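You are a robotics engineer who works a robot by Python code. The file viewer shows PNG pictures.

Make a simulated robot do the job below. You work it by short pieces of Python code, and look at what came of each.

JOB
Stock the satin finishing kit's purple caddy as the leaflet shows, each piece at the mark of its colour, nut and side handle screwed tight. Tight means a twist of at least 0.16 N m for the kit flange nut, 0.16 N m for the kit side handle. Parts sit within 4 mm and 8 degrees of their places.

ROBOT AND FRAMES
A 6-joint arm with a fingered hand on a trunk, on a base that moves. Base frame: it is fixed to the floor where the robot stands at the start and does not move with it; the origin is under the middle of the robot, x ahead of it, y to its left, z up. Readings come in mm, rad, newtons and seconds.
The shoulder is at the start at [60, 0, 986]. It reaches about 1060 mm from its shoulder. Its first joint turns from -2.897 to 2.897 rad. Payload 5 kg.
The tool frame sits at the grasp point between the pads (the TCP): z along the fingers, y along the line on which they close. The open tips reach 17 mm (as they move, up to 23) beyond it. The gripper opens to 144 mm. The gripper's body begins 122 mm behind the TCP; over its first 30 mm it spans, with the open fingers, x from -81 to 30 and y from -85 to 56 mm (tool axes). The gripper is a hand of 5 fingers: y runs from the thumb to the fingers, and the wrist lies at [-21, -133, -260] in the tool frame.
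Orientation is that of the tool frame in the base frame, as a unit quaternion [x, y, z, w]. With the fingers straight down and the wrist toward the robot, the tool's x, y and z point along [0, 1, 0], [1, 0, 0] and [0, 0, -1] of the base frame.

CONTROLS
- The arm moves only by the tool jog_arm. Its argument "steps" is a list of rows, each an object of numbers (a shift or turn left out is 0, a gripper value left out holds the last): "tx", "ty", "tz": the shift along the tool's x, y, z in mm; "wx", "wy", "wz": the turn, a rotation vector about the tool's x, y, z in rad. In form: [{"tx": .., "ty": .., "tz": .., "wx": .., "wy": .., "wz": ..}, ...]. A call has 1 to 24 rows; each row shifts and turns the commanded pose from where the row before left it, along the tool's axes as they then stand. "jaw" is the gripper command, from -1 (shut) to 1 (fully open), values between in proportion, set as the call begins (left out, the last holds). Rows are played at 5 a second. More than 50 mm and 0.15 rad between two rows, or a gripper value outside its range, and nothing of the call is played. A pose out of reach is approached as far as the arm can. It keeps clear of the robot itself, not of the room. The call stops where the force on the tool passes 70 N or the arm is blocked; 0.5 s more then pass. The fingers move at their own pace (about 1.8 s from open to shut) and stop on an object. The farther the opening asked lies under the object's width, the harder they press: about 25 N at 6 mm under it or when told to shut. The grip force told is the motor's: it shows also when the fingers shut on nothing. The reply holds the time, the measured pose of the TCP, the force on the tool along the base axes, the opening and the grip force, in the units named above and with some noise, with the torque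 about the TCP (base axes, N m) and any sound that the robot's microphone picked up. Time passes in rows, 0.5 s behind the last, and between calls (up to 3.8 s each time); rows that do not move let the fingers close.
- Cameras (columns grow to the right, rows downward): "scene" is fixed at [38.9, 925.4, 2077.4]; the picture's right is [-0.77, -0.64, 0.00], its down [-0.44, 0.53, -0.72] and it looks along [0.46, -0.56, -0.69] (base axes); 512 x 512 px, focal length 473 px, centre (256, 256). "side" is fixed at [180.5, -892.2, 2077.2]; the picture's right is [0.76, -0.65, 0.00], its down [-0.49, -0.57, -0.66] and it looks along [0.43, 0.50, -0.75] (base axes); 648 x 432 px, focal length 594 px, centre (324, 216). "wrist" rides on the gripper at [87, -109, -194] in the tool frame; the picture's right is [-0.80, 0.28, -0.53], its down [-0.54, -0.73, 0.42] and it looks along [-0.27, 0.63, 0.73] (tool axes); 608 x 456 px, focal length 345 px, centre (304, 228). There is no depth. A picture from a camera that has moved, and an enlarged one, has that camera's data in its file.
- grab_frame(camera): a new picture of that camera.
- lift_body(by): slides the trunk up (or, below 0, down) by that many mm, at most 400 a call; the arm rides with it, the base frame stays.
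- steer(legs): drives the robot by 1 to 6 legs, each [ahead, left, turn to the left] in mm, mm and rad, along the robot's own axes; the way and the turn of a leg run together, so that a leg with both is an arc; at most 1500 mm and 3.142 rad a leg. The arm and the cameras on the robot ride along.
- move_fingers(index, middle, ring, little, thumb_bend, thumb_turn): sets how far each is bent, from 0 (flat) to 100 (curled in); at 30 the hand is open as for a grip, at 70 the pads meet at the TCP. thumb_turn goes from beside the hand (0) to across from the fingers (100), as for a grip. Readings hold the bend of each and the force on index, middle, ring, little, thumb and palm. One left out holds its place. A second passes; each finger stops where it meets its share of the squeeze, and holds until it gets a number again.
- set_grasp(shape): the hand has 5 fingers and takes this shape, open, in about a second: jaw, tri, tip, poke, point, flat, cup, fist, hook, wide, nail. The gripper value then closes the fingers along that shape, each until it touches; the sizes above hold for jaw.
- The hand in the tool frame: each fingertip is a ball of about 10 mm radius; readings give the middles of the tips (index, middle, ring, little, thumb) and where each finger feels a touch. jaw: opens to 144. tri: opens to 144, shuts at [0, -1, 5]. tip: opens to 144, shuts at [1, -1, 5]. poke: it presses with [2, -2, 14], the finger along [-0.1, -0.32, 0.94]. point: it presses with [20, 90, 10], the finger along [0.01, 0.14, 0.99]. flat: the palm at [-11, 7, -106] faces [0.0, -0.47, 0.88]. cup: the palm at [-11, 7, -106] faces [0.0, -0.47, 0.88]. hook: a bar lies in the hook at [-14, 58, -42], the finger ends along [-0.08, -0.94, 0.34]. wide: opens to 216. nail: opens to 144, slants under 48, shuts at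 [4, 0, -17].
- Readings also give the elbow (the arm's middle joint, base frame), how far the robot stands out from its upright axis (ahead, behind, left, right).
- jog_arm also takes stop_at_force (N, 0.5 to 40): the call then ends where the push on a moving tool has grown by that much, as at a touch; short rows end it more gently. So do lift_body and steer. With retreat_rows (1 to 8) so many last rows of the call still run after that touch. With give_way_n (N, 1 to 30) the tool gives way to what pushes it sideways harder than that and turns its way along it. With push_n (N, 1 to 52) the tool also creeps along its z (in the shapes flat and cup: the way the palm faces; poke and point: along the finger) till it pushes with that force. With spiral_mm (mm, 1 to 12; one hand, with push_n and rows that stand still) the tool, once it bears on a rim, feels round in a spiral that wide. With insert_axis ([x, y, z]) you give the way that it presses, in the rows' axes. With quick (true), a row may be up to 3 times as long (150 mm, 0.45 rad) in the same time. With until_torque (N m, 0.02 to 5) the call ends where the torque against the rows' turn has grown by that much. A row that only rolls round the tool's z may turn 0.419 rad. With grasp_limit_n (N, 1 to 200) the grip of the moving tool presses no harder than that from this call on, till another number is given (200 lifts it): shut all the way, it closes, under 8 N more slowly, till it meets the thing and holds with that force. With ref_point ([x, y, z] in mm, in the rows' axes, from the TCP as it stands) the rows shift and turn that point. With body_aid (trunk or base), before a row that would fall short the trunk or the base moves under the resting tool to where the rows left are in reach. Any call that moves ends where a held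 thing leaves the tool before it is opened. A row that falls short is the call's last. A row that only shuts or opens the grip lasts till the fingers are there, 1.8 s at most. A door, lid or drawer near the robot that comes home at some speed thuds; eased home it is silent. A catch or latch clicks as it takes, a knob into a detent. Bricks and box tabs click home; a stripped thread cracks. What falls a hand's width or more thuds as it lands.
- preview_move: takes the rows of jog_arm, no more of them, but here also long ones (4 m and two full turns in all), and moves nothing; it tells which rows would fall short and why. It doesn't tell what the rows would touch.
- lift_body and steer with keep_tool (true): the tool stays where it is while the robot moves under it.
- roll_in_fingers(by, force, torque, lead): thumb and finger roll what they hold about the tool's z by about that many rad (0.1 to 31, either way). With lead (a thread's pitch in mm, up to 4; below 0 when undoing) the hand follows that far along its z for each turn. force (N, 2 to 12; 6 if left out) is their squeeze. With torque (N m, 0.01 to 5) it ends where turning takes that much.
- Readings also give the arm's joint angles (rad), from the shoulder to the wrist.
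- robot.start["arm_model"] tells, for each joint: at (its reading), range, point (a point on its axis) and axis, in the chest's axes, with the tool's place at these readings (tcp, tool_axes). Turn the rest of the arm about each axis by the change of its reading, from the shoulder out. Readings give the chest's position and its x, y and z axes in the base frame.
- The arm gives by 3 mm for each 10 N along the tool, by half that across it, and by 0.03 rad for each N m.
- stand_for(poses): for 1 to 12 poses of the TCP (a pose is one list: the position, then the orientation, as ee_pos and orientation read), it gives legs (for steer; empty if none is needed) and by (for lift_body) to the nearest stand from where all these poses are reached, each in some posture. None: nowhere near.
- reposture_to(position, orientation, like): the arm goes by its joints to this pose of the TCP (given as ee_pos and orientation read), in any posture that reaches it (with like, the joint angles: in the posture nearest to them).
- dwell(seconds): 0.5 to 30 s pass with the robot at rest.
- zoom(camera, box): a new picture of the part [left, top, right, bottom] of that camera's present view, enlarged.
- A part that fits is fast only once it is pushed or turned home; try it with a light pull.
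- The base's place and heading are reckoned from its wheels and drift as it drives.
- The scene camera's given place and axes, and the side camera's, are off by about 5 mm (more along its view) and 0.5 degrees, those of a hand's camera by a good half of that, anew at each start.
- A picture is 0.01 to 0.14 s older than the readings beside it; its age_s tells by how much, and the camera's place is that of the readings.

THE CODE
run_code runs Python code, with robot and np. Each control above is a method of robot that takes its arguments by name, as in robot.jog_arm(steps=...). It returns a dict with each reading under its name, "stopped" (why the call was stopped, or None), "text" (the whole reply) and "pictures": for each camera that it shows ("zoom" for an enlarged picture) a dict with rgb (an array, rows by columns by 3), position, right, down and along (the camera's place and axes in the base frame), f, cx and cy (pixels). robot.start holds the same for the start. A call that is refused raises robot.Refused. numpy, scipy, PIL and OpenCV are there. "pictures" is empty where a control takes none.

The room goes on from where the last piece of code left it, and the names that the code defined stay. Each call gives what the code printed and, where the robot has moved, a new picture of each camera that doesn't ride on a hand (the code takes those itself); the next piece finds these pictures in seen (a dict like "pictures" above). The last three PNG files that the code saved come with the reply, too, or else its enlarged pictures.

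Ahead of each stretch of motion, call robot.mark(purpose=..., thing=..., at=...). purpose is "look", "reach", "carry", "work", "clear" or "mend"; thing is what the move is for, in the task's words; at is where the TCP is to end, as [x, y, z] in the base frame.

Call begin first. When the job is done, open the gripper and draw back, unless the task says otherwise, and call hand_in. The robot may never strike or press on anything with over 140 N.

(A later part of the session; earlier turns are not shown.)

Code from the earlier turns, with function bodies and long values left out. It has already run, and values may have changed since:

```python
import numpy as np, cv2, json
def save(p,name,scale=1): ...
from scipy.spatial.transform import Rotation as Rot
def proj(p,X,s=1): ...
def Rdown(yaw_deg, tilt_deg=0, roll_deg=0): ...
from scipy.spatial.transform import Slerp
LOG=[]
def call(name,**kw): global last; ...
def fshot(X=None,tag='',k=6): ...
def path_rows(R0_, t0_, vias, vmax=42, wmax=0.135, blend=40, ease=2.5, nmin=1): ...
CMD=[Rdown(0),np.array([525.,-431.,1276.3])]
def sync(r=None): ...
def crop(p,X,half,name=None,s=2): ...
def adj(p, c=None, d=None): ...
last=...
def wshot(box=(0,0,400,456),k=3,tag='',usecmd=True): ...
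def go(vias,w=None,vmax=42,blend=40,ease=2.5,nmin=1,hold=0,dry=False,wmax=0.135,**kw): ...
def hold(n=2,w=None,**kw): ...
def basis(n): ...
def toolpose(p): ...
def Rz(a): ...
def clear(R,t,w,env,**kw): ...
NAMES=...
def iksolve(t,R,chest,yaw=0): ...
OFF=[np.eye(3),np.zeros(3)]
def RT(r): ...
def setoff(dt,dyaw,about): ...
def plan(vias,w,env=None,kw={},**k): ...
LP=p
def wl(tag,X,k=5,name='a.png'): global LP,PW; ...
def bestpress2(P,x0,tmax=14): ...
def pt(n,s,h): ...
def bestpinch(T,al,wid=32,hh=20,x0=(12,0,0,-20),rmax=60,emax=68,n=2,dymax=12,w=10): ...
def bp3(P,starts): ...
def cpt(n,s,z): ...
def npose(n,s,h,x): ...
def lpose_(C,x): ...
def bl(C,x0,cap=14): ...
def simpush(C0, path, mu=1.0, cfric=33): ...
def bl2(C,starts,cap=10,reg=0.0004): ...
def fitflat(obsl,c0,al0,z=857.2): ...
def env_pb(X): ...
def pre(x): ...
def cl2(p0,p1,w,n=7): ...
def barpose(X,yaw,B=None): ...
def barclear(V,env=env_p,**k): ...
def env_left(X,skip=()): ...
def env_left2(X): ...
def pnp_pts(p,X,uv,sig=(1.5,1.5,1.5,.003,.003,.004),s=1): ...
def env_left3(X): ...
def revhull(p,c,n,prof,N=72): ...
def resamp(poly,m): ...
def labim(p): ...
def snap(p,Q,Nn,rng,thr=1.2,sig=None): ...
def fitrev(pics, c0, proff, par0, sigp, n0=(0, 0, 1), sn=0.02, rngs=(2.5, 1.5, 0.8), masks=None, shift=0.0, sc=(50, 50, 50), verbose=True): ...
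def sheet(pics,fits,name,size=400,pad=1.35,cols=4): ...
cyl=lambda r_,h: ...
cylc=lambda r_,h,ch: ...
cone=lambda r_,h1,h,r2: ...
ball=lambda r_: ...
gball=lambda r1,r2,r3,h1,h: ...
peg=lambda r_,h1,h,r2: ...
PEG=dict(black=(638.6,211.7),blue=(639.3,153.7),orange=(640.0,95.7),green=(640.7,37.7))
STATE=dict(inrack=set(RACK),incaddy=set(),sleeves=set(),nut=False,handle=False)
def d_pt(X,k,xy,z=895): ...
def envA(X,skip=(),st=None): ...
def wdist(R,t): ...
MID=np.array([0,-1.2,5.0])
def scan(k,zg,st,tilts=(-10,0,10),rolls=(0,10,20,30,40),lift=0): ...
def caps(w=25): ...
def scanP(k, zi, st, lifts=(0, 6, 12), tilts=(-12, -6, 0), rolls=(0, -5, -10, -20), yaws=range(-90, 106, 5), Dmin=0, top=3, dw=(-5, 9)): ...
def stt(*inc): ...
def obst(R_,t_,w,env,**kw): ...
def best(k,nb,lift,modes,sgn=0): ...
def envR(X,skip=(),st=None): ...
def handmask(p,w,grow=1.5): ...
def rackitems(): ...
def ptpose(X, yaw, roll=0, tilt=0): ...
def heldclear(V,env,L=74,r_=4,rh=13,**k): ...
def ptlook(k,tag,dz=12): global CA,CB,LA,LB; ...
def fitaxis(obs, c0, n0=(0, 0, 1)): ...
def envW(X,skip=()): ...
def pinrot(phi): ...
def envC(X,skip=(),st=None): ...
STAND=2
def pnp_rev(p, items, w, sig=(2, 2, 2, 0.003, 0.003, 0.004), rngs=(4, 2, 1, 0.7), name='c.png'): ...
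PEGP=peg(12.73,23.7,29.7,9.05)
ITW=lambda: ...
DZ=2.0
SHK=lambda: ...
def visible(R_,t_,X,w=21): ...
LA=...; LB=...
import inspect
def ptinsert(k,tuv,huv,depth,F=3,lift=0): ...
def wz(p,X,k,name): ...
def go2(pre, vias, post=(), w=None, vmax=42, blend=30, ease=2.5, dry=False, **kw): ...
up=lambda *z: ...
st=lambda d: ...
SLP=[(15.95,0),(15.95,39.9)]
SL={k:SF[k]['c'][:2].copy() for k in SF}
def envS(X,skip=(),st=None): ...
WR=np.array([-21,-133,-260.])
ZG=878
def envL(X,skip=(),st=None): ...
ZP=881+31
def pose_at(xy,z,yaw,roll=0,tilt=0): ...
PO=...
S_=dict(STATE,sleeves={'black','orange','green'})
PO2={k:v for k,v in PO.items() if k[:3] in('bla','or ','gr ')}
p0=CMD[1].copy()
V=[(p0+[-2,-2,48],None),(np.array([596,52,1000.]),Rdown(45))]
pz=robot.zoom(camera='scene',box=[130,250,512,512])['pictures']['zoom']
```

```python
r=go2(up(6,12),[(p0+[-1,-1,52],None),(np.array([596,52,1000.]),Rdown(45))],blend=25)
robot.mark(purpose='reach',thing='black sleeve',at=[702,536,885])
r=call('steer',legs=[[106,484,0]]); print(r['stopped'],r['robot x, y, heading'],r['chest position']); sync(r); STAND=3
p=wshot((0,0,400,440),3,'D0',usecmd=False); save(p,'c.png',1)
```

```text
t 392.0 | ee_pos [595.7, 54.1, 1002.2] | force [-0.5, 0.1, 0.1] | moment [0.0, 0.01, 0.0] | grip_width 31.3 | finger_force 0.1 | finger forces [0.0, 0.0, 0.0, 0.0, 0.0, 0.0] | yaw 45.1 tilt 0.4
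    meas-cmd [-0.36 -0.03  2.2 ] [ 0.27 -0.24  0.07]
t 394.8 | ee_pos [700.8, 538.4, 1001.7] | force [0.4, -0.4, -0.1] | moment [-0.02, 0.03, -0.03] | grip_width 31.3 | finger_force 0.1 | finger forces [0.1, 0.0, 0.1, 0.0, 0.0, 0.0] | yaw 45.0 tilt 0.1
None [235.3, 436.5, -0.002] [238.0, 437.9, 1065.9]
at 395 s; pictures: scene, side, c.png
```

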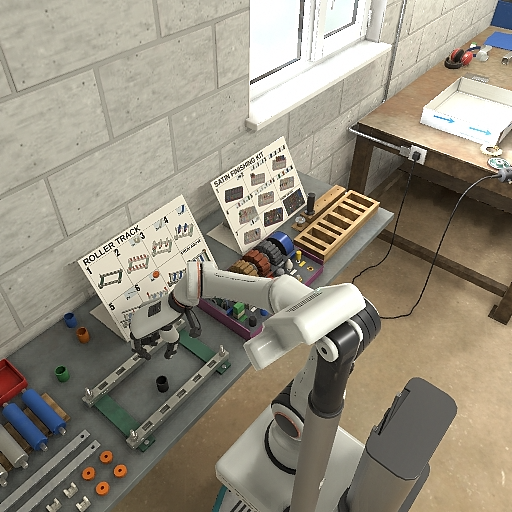

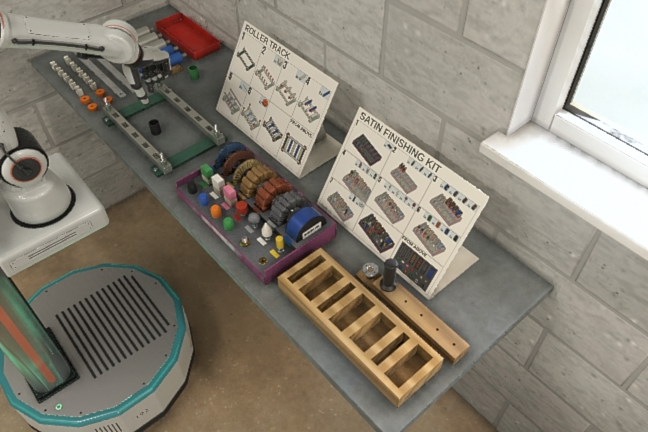

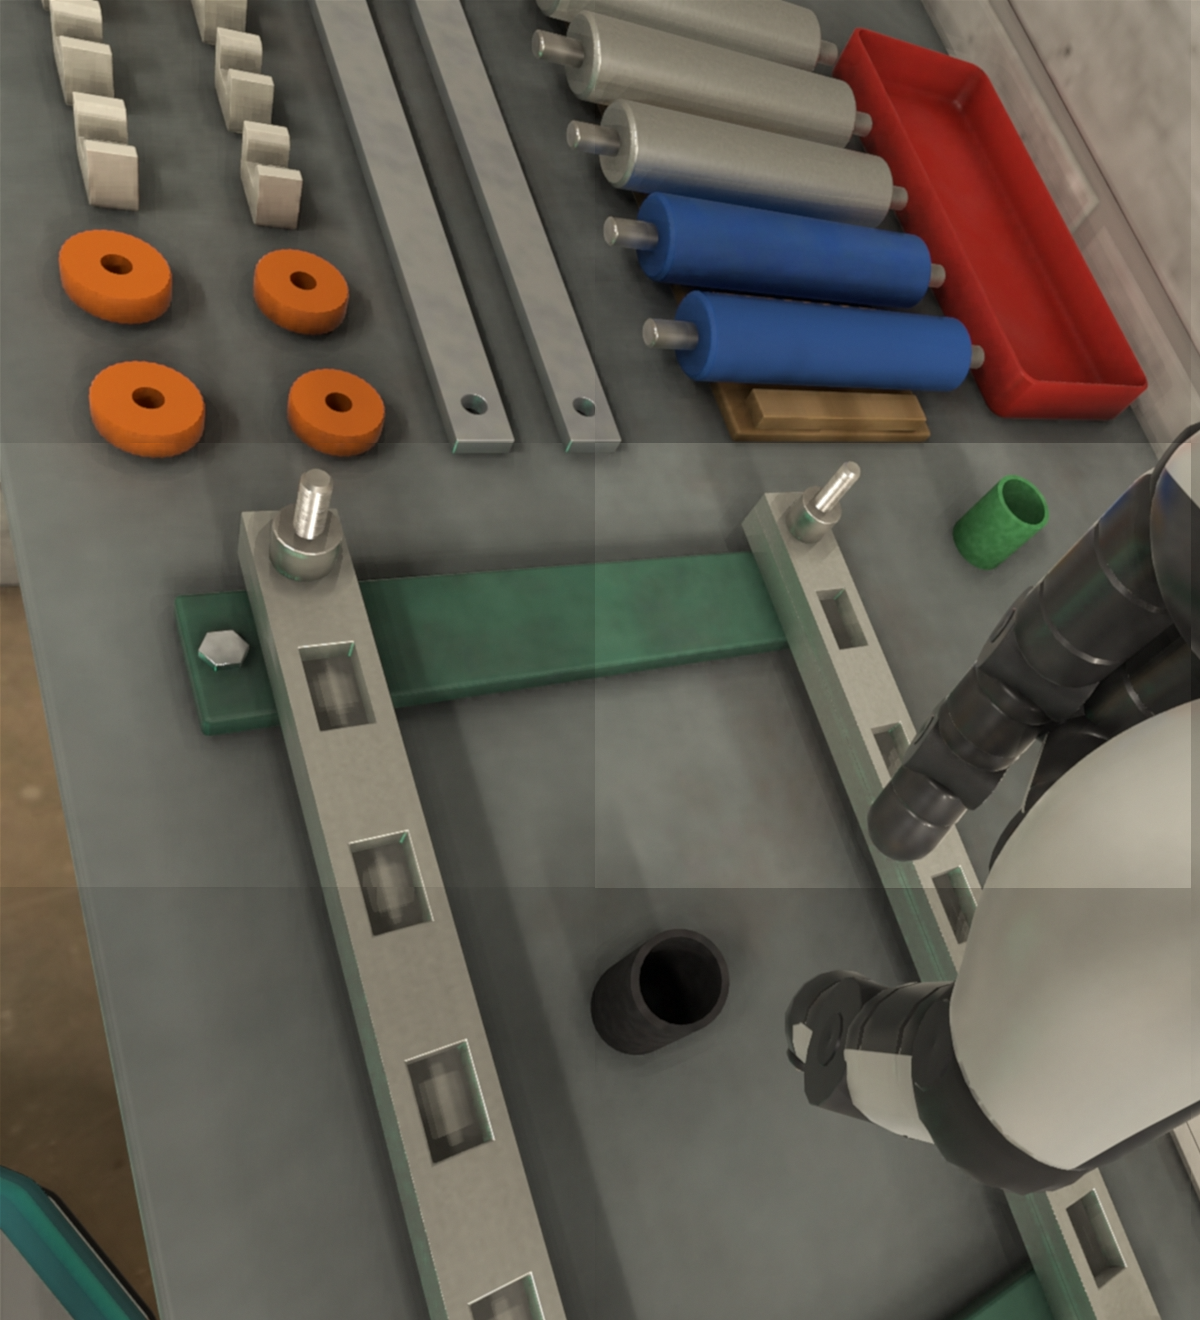

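```python
q=adj(p)
for k in('black','green'): print(k,proj(q,np.r_[SL[k],887.1]))
print(proj(q,np.array([629.5,694.6,923.6])),proj(q,np.array([816,697,923.6])))
```

```text
black [ 703.67 1003.13]
green [1039.49  518.23]
[343.81 507.34] [870.97 490.17]
at 395 s; pictures: none, as the robot has not moved
```

```python
R,t=pnp_pts(p,[np.r_[SL['black'],887.1],np.r_[SL['green'],887.1],(629.5,694.6,923.6),(816,697,923.6)],[(681,979),(1021,503),(317,481),(851,469)],sig=(15,15,1.5,.002,.002,.02))
slitems=lambda ks:[((*SL[k],847.2),SLP) for k in ks]
R,t=pnp_rev(p,slitems(['black','green']),31,sig=(15,15,1.5,.002,.002,.02),rngs=(1.5,1,0.7))
R0,t0=RT(last); dy=np.degrees(Rot.from_matrix(R@R0.T).as_rotvec()[2]); print(t-t0,dy)
```

```text
d [ 2.49 -8.66 -0.01] [ 0.   -0.3  -0.29] res [ 0.  -0.1  0.3 -0.2 -0.  -0.  -0.2  0.7]
true-cmd [ 4.46 -9.31  0.18] [ 0.   -0.29 -0.29]
d [ 4.31 -8.15  0.58] [-0.02  0.01 -0.28] pts [60, 60] med 0.04963397139195253
true-cmd [ 5.22 -8.83  0.01] [-0.02  0.02 -0.27]
[ 5.22 -8.83  0.01] -0.27013491722635136
at 395 s; pictures: c.png
```

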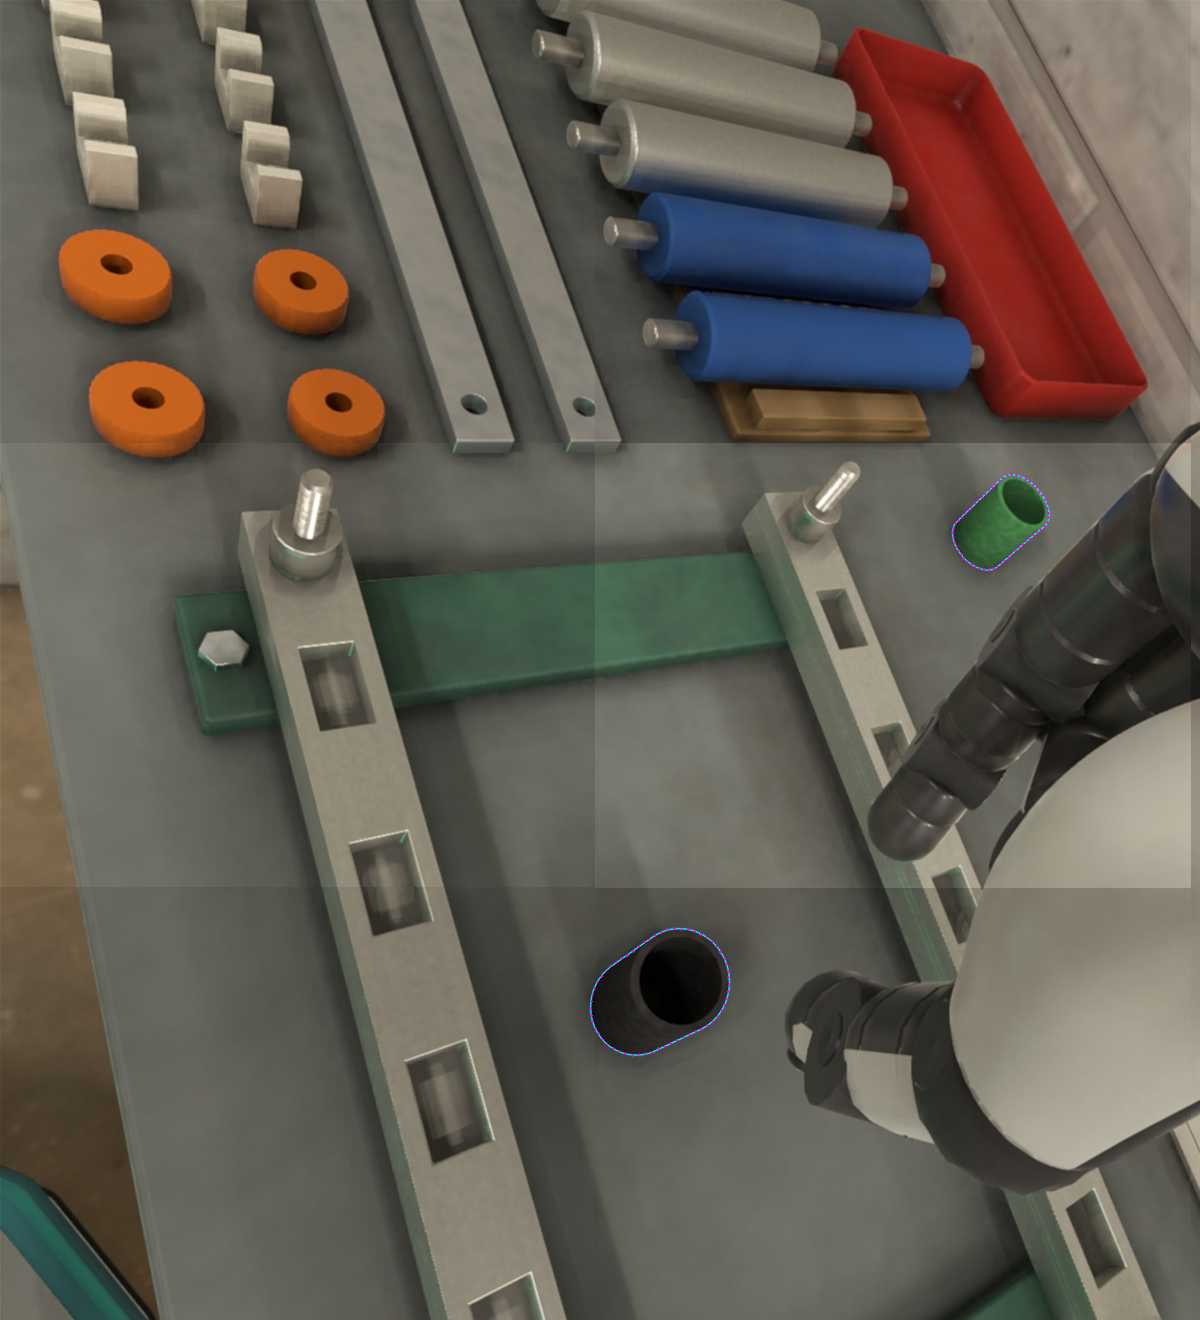

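```python
print(Rz(1).round(4)[0])
assert abs(Rz(1)[1,0]-0.01745)<1e-3
setoff((t-t0)*[1,1,0],dy,t0); CH=OFF[0]@np.array(last['chest position'])+OFF[1]; SH=CH+[60,0,0]; print(CH,RT(last)[1],t)
CMD[0],CMD[1]=R,t
ZG=879
def slgrip(k,yaw,roll=0):
    Rr=Rdown(yaw,0,roll); return np.r_[SL[k],ZG]-Rr@MID-Rr[:,2]*DZ,Rr
tg,Rr=slgrip('black',46)
V=[(tg+[0,0,60],Rr),(tg+[0,0,12],Rr)]; plan(V+[(tg,Rr)],46,envL,kw=dict(skip=('black',)),blend=20)
r=go2([],V,up(-7,-5),w=46,vmax=30,blend=20)
def slcheck(k,tag,w=46,others=()):
    p=wshot((0,0,400,440),3,tag,usecmd=False)
    R,t=pnp_rev(p,slitems([k]+list(others)),w,sig=(3,3,1,.003,.003,.004),rngs=(5,3,1.5,0.7))
    h=R.T@(np.r_[SL[k],ZG]-t-R[:,2]*DZ); print('grip point in tool',h,'want',MID); return R,t,h
R,t,h=slcheck('black','slK')
```

```text
[ 1.   -0.02  0.  ]
[ 242.75  429.18 1065.9 ] [ 706.04  527.42 1001.7 ] [ 706.04  527.42 1001.71]
clear [104, 87, 50, 23, 19] min 18.7 railF th0
t 397.6 | ee_pos [698.0, 546.8, 886.3] | force [0.3, 0.3, -0.1] | moment [-0.05, -0.03, 0.02] | grip_width 42.3 | finger_force 0.0 | finger forces [0.1, 0.1, 0.0, 0.1, 0.1, 0.0] | yaw 45.9 tilt 0.1
    meas-cmd [ 0.69 -1.26  0.3 ] [-0.11  0.04 -0.07]
d [-1.38  0.51 -0.06] [0.   0.01 0.01] pts [48] med 0.05536312768367463
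true-cmd [-0.14 -0.55  0.12] [-0.11 -0.02 -0.07]
grip point in tool [ 0.29 -0.7   5.13] want [ 0.  -1.2  5. ]
at 398 s; pictures: scene, side, c.png
```

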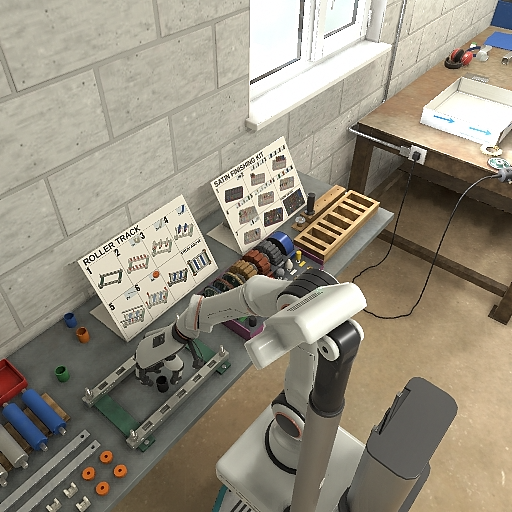

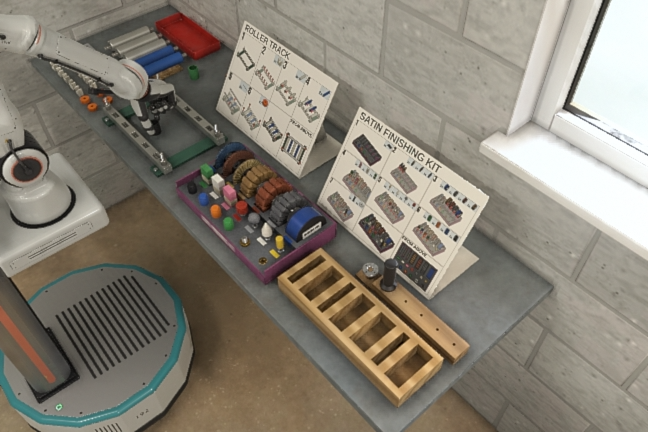

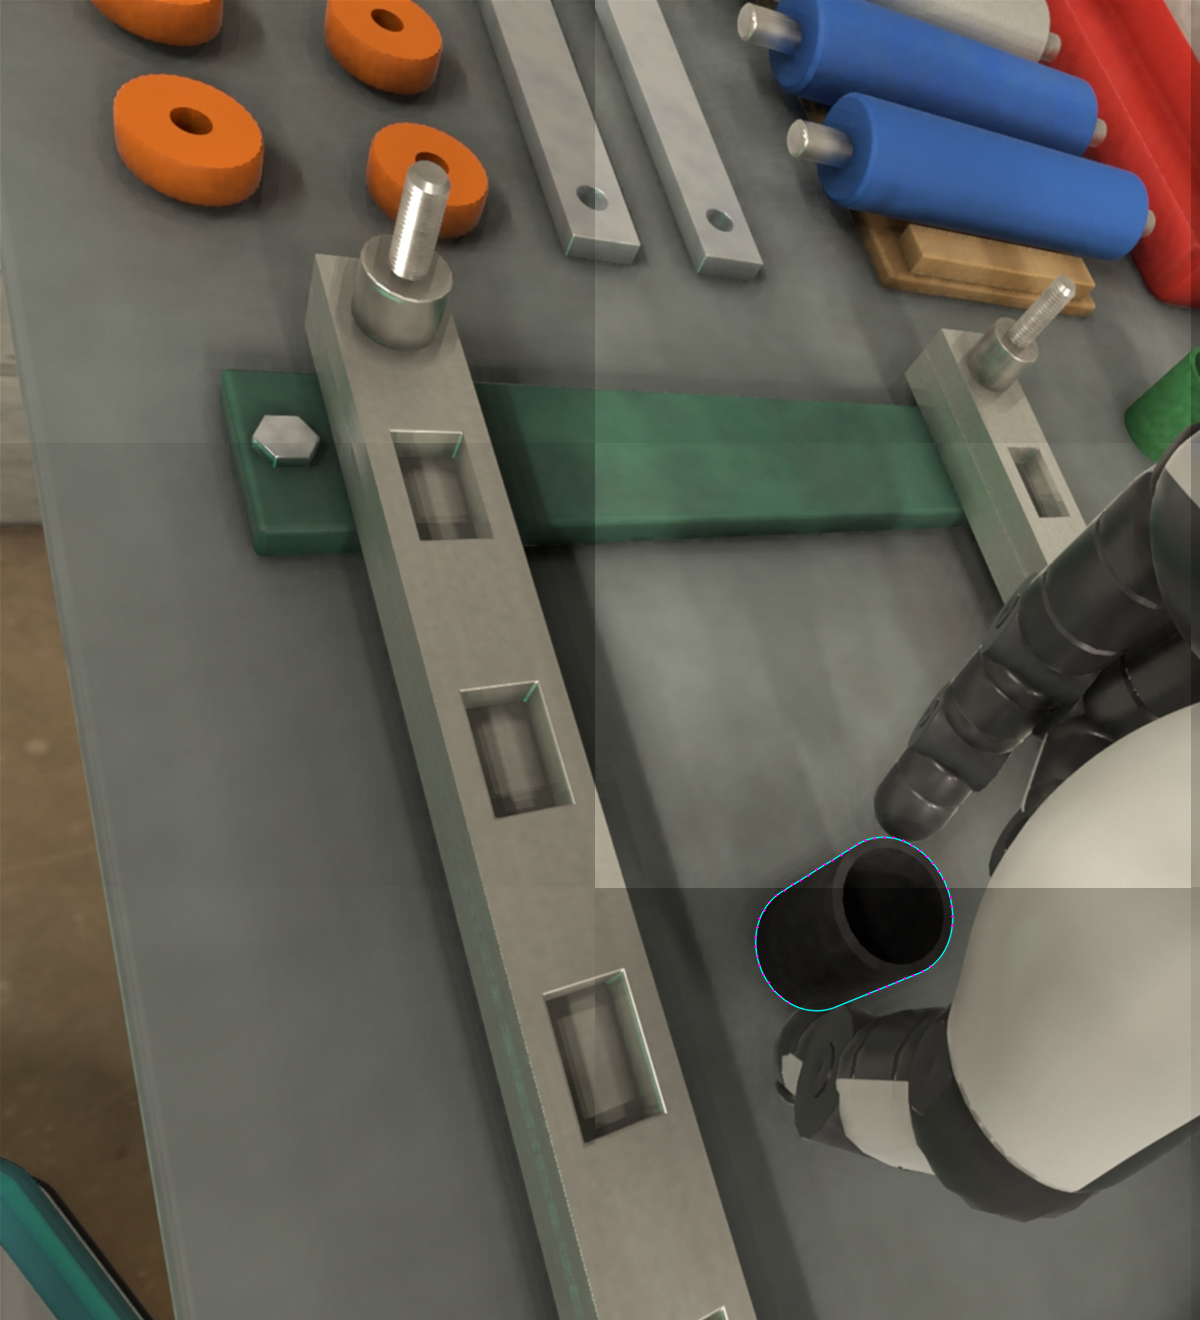

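```python
CMD[0],CMD[1]=R,t
r=hold(3,w=0,grasp_limit_n=10)
def inhand(tag,c0,n0,w=27,prof=None,extra=[],name='a.png'):
    # held sleeve in the tool frame, from the hand camera alone
    p=wshot((200,220,400,400),5,tag,usecmd=False); p['d']=np.zeros(6); q=adj(p); labim(q); R_,t_=toolpose(p)
    f=fitrev([q],t_+R_@c0,lambda:prof or SLP,[],[],n0=R_@n0,sn=0.05,masks=[handmask(p,w)],sc=(3,3,3),rngs=(3,2,1,0.7)); sheet([q],[f],name)
    o=(R_.T@(f['c']-t_),R_.T@f['n']); print('in tool',o[0].round(2),o[1].round(3)); return o
PIN=inhand('slKh',R.T@(np.r_[SL['black'],847.2]-t),R.T@[0,0,1.]); print(R.T@(np.r_[SL['black'],847.2]-t))
```

```text
t 399.1 | ee_pos [698.0, 546.9, 886.6] | force [-1.0, 0.6, 1.0] | moment [0.01, 0.02, 0.02] | grip_width 24.9 | finger_force 10.4 | finger forces [10.3, 0.0, 0.0, 0.1, 10.2, 0.1] | yaw 45.9 tilt 0.1
    mean force: [-0.21, 0.18, 0.08] / touch: [[-0.3, 14.5, 6.8], -, -, -, [0.9, -17.6, 3.5]]
c [702.51 535.32 847.3 ] n [-0.   -0.01  1.  ] par [] shifts  pts [39] med 0.02210100891798949
in tool [ 0.47 -1.47 39.18] [-0.01 -0.01 -1.  ]
[ 0.34 -0.66 38.93]
at 399 s; pictures: scene, side, a.png
```

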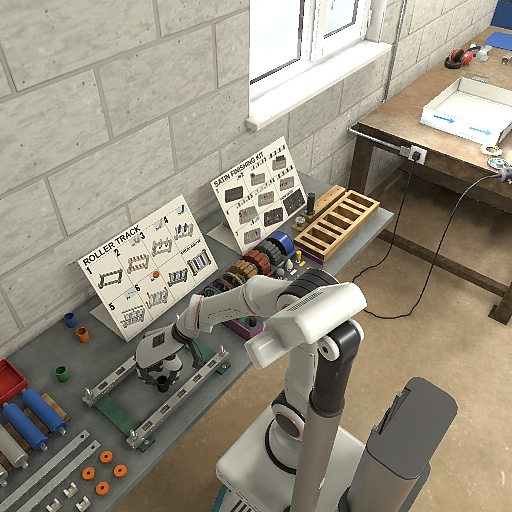

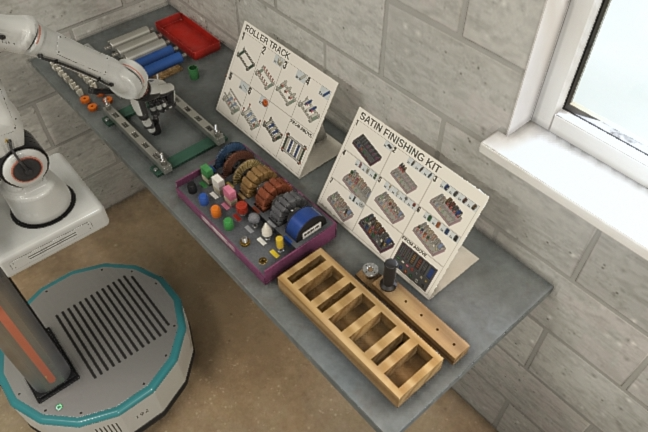

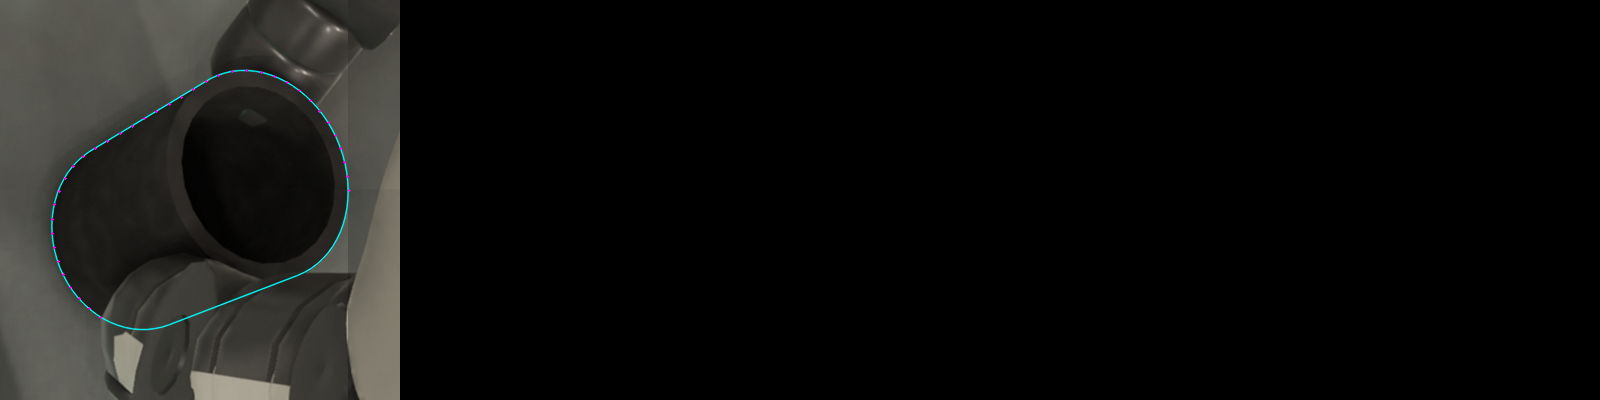

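```python
def sleeveclear(V,skip,blend=30,pre=0):
    V=[(v[0],Rdown(v[1]) if np.isscalar(v[1]) else (CMD[0] if v[1] is None else v[1])) for v in V]
    rows,Pk,Rk=path_rows(CMD[0],CMD[1],V,42,0.135,blend,2.5); out=[]
    s=np.linspace(0,len(Pk)-1,3*len(Pk)-2); Rr=Slerp(np.arange(len(Pk)),Rk)(s).as_matrix(); Pp=np.stack([np.interp(s,np.arange(len(Pk)),Pk[:,j]) for j in range(3)],1)
    a_,b_=basis(PIN[1]); an=np.linspace(0,2*np.pi,12,endpoint=False); Y=np.vstack([PIN[0]+z*PIN[1]+16*(np.cos(an)[:,None]*a_+np.sin(an)[:,None]*b_) for z in(0,20,40)])
    for P_,R_ in zip(Pp,Rr):
        d=envS(Y@R_.T+P_,skip=skip); out.append(min(v.min() for v in d.values()))
    print('held',np.round(out[::3]).astype(int).tolist())
th,Rp=ptpose(np.r_[PEG['black'],920],46); p0=CMD[1].copy()
V=[(p0+[0,0,75],None),(np.array([690,440,1000.]),None),(np.r_[th[:2]+[0,25],1005],Rp),(th+[0,0,20],Rp),(th,Rp)]
sk=('black',); plan(V,25,envS,kw=dict(skip=sk),blend=35); sleeveclear(V,sk,35); go(V,dry=True,blend=35)
robot.mark(purpose='carry',thing='black sleeve',at=[round(x) for x in th-[0,0,38]])
r=go(V,blend=35)
def sllook(k,tag):
    global LA,LB,PIN
    X=np.r_[PEG[k],912]; R,t=wl(tag,X,4,'c.png'); a,b=fshot(X); LA,LB=adj(a),adj(b)
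    q=adj(LP); labim(q)
    f=fitrev([q,LB],t+R@PIN[0],lambda:SLP,[],[],n0=R@PIN[1],sn=0.05,masks=[handmask(LP,25),None],sc=(3,3,3),rngs=(3,2,1,0.7),shift=0.4); sheet([q,LB],[f],'a.png')
    print('in tool',R.T@(f['c']-t),R.T@f['n'],'was',PIN); print('foot rel peg',f['c']-np.r_[PEG[k],911]); crop(LB,X,125,'b.png',4); return R,t,f
R,t,f=sllook('black','slK2')
```

```text
clear [20, 28, 41, 68, 83, 88, 70, 60, 66, 75, 74, 50, 30, 23] min 20.2 bench th0
held [-1, 11, 39, 55, 66, 76, 62, 43, 41, 53, 47, 35, 22, 10]
13 rows; every row is in reach
fingertips at the last pose, as now bent (base frame): [[651.0, 240.0, 951.0], [642.0, 212.0, 1033.0], [655.0, 193.0, 1044.0], [667.0, 182.0, 1053.0], [619.0, 205.0, 953.0]]
t 402.1 | ee_pos [634.8, 221.1, 957.4] | force [0.0, -0.2, -0.9] | moment [0.04, 0.02, 0.03] | grip_width 24.6 | finger_force 9.7 | finger forces [10.0, 0.1, 0.1, 0.0, 10.0, 0.0] | yaw 45.7 tilt 0.3
    touch: [[0.4, 13.9, 6.0], -, -, -, [1.0, -16.8, 2.9]]
    meas-cmd [-1.45 -2.36 -1.77] [ 0.23  0.15 -0.33]
few marks ['rt05']
true-cmd [ 0.14 -1.05 -1.86] [ 0.22  0.1  -0.2 ]
c [638.45 210.79 918.89] n [0. 0. 1.] par [] shifts [ 0.1  0.1 -1.  -0. ] pts [36, 38] med 0.06807324369186828
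in tool [ 0.62 -1.64 38.43] [-0. -0. -1.] was (array([ 0.47, -1.47, 39.18]), array([-0.01, -0.01, -1.  ]))
foot rel peg [-0.15 -0.91  7.89]
at 402 s; pictures: scene, side, c.png, a.png, b.png
```

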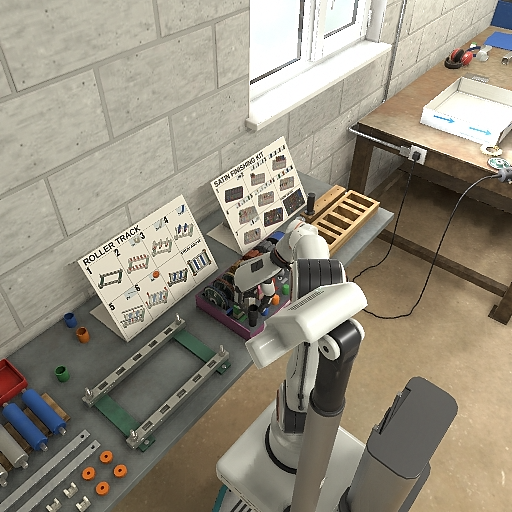

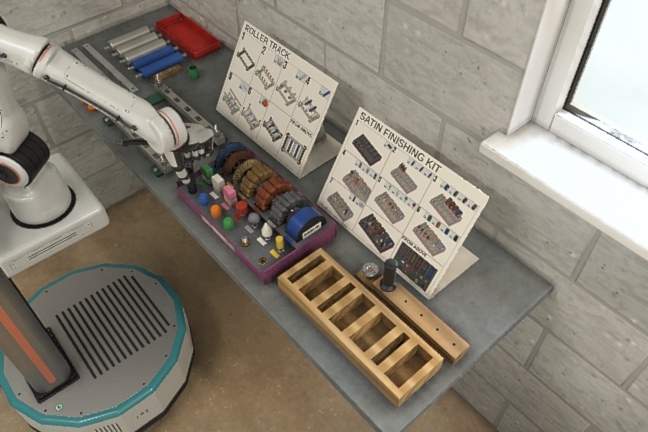

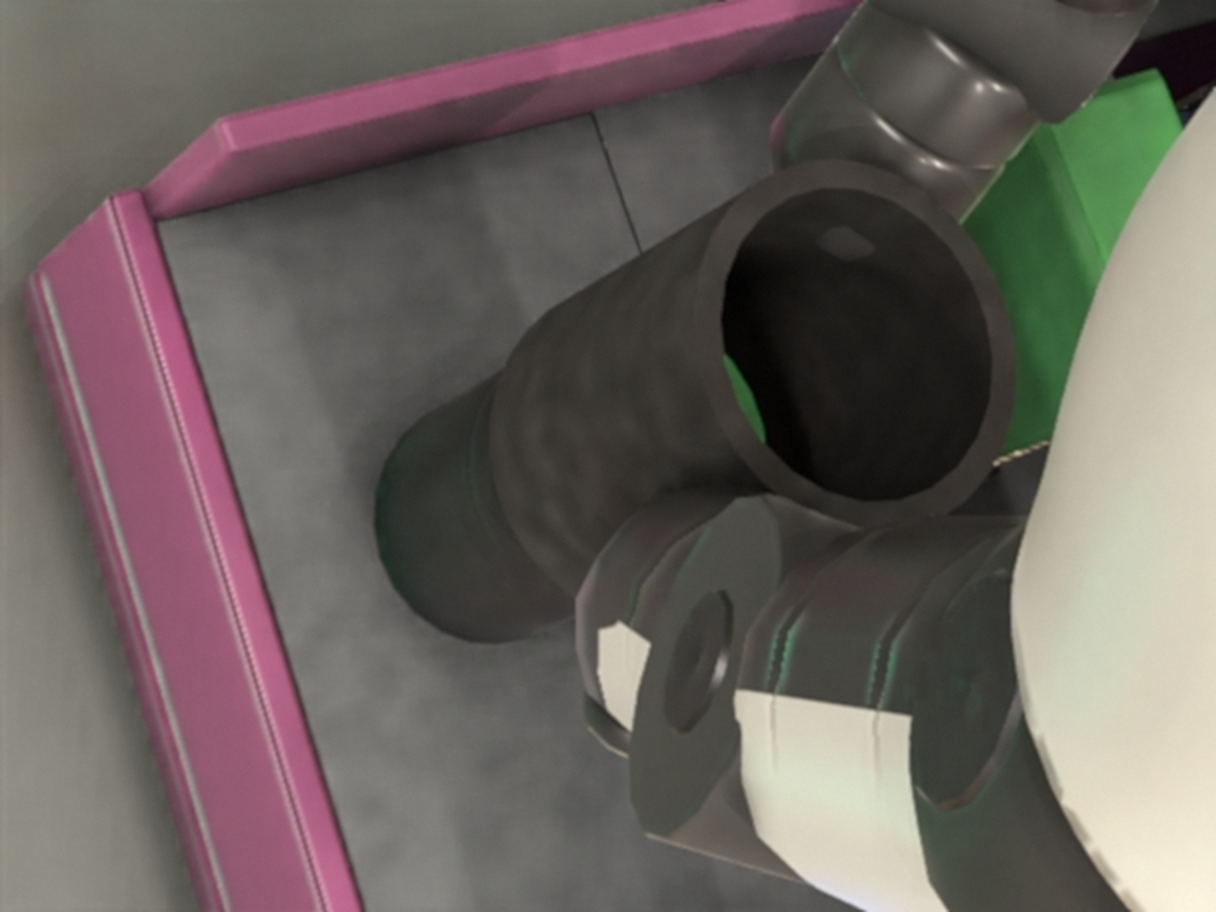

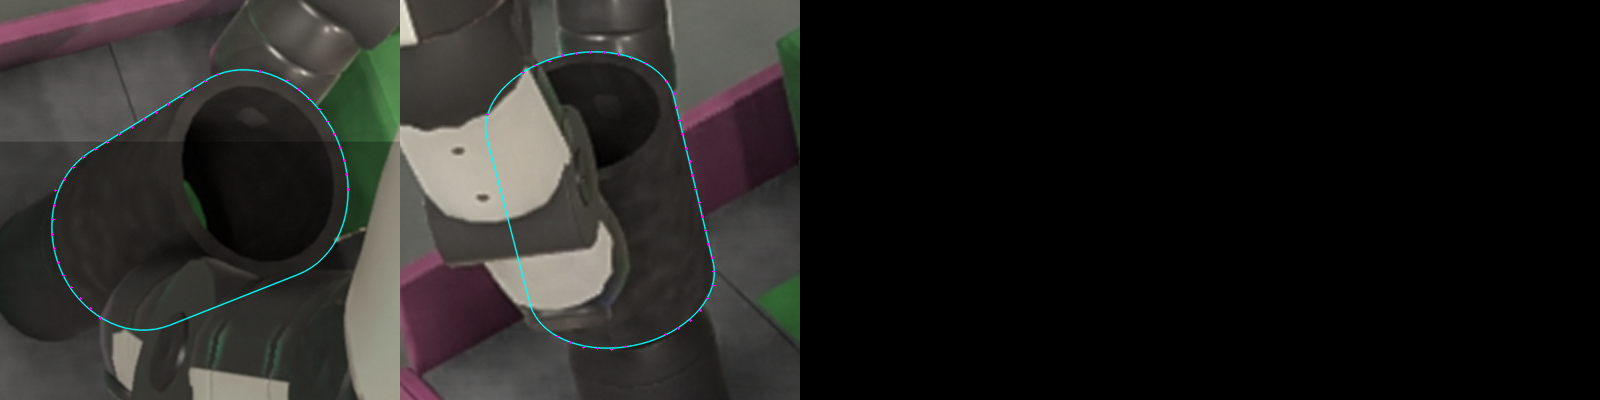

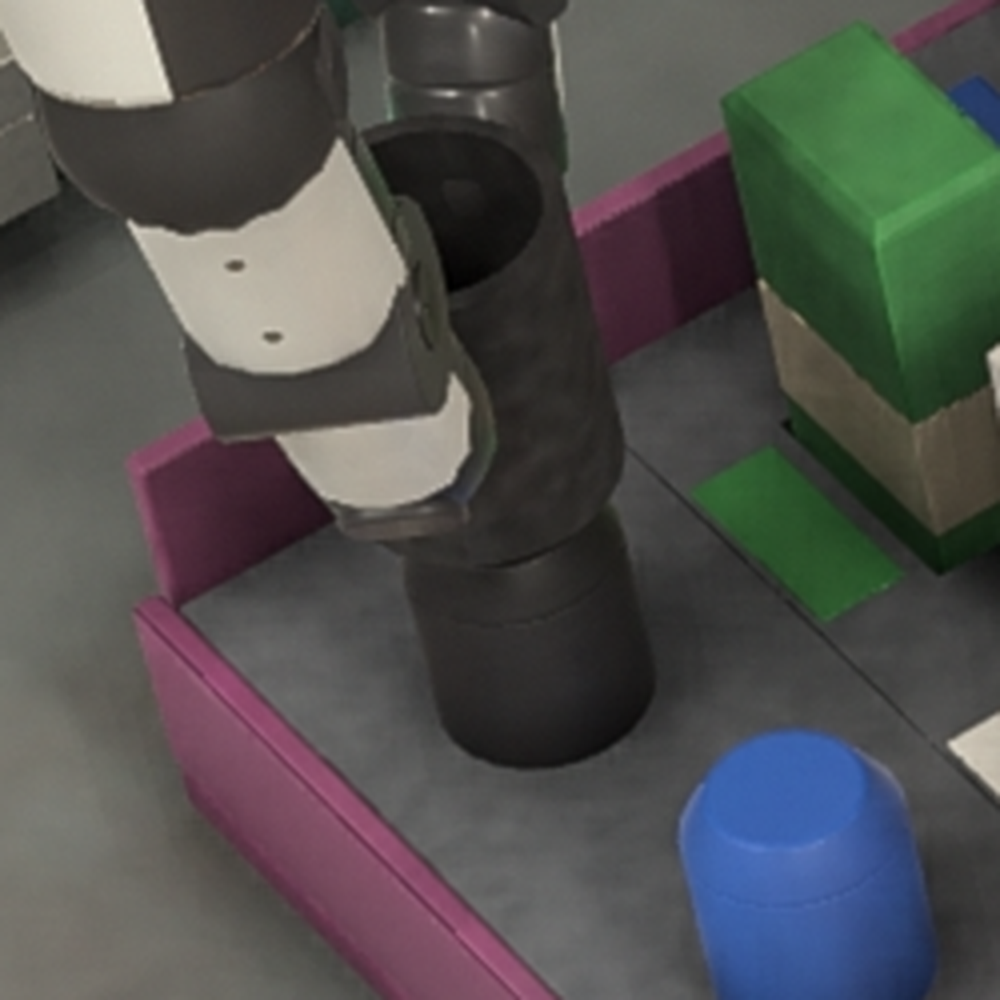

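```python
src=inspect.getsource(pnp_rev).replace("name='c.png'):","name='c.png',xm=None):").replace("ok&=mk(U);","ok&=mk(U)&(xm(U) if xm else True);")
exec(src)
def outside(q,c,n,prof,m=4):
    eq=revhull(q,c,n,prof)[1]; return lambda U:(U@eq[:,:2].T+eq[:,2]).max(1)>m
print(PEGP)
def pegloc(k,p):
    q=adj(p); R_,t_=toolpose(p); xm=outside(q,t_+R_@PIN[0],R_@PIN[1],SLP)
    R_,t_=pnp_rev(p,[((*PEG[k],881),PEGP)],25,sig=(3,3,0.7,.002,.002,.003),rngs=(3,2,1,0.7),name=None,xm=xm)
    q=adj(p); im=np.ascontiguousarray(p['rgb']).copy()
    for c,n,pr in(((*PEG[k],881),(0,0,1),PEGP),(t_+R_@PIN[0],R_@PIN[1],SLP)): cv2.polylines(im,[((revhull(q,c,n,pr)[0]-0.5)*8).round().astype(np.int32)],True,(0,255,255),1,cv2.LINE_AA,3)
    save(cv2.resize(im[760:1160,600:1040],None,fx=2,fy=2),'c.png')
    e=t_+R_@PIN[0]-np.r_[PEG[k],911]; print('foot rel peg top',e,'axis',(R_@PIN[1]).round(3)); return R_,t_,e
PIN=((PIN[0]+R.T@(f['c']-t))/2,(PIN[1]+R.T@f['n'])/2)
R,t,e=pegloc('black',LP)
for nm,pp in(('scene',LA),('side',LB)):
    f2=fitrev([pp],t+R@PIN[0],lambda:SLP,[],[],n0=R@PIN[1],sn=0.005,sc=(3,3,0.3),rngs=(2,1,0.7)); print(nm,f2['c']-np.r_[PEG['black'],911])
crop(LA,np.r_[PEG['black'],912],85,'a.png',6)
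```

```text
[(12.73, 0), (12.73, 23.7), (9.05, 29.7)]
d [-1.44 -0.03  0.03] [0.   0.01 0.  ] pts [30] med 0.06603469784262163
true-cmd [-1.31 -1.07 -1.84] [ 0.22  0.1  -0.2 ]
foot rel peg top [-1.49 -0.93  7.54] axis [ 0. -0.  1.]
c [637.5  210.89 918.53] n [ 0. -0.  1.] par [] shifts  pts [55] med 0.02421969106461439
scene [-1.1  -0.81  7.53]
c [637.8  211.8  918.56] n [ 0. -0.  1.] par [] shifts  pts [38] med 0.07560891012432007
side [-0.8   0.1   7.56]
at 402 s; pictures: c.png, a.png
```

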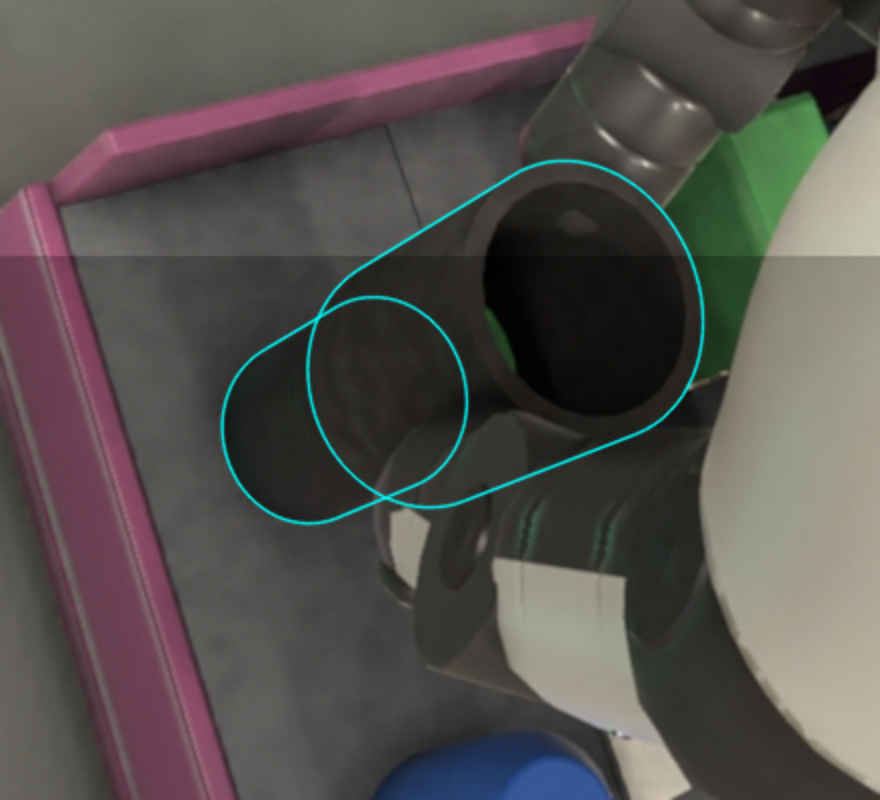

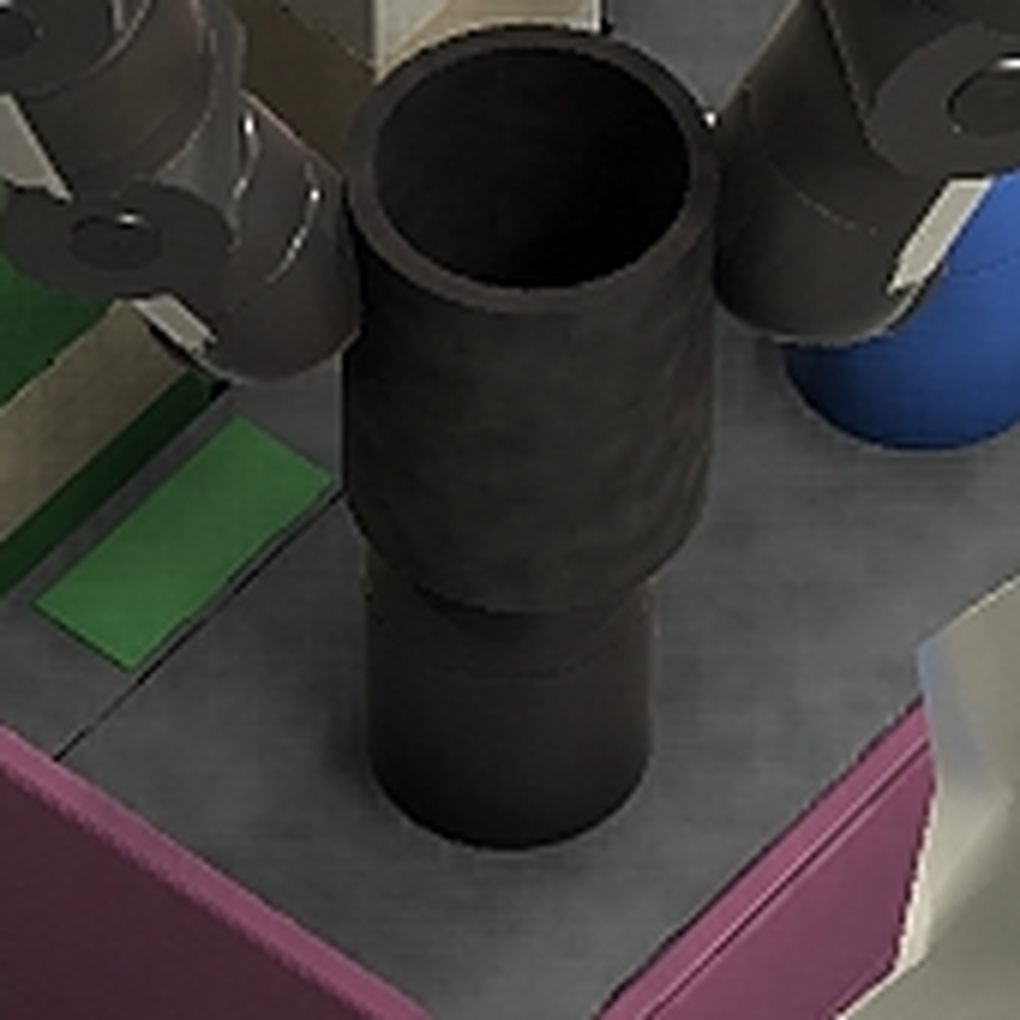

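```python
def sldown(k,R,t,e,F=4,end=-29.8):
    CMD[0],CMD[1]=R,t
    c0=t-e
    r=go([(c0+[0,0,min(e[2]-3,2.5)],None),(c0+[0,0,end],None)],vmax=5,blend=2,ease=1,stop_at_force=F); print(r['stopped'])
    X=np.r_[PEG[k],900]; a,b=fshot(X); a,b=adj(a),adj(b); R2,t2=RT(r)
    f=fitrev([a,b],t2+R2@PIN[0],lambda:SLP,[],[],sn=0.02,sc=(3,3,3),rngs=(3,2,1,0.7)); crop(a,X,100,'a.png',5); crop(b,X,125,'b.png',4)
    print('foot rel seat',f['c']-np.r_[PEG[k],881]); return r
r=sldown('black',R,t,np.array([-1.2,-0.65,7.5]))
```

```text
t 404.1 | ee_pos [637.3, 222.2, 919.6] | force [-1.5, 0.4, 1.4] | moment [0.0, 0.03, -0.02] | grip_width 24.6 | finger_force 9.4 | finger forces [9.9, 0.0, 0.1, 0.0, 9.9, 0.1] | yaw 45.8 tilt 0.3
    touch: [[0.1, 13.8, 6.3], -, -, -, [1.6, -18.1, 5.0]]
    meas-cmd [ 1.16 -0.85 -0.44] [0.01 0.05 0.02]
None
c [639.05 212.18 881.57] n [ 0.02 -0.02  1.  ] par [] shifts  pts [57, 37] med 0.10770321310839874
foot rel seat [0.45 0.48 0.57]
at 404 s; pictures: scene, side, a.png, b.png
```

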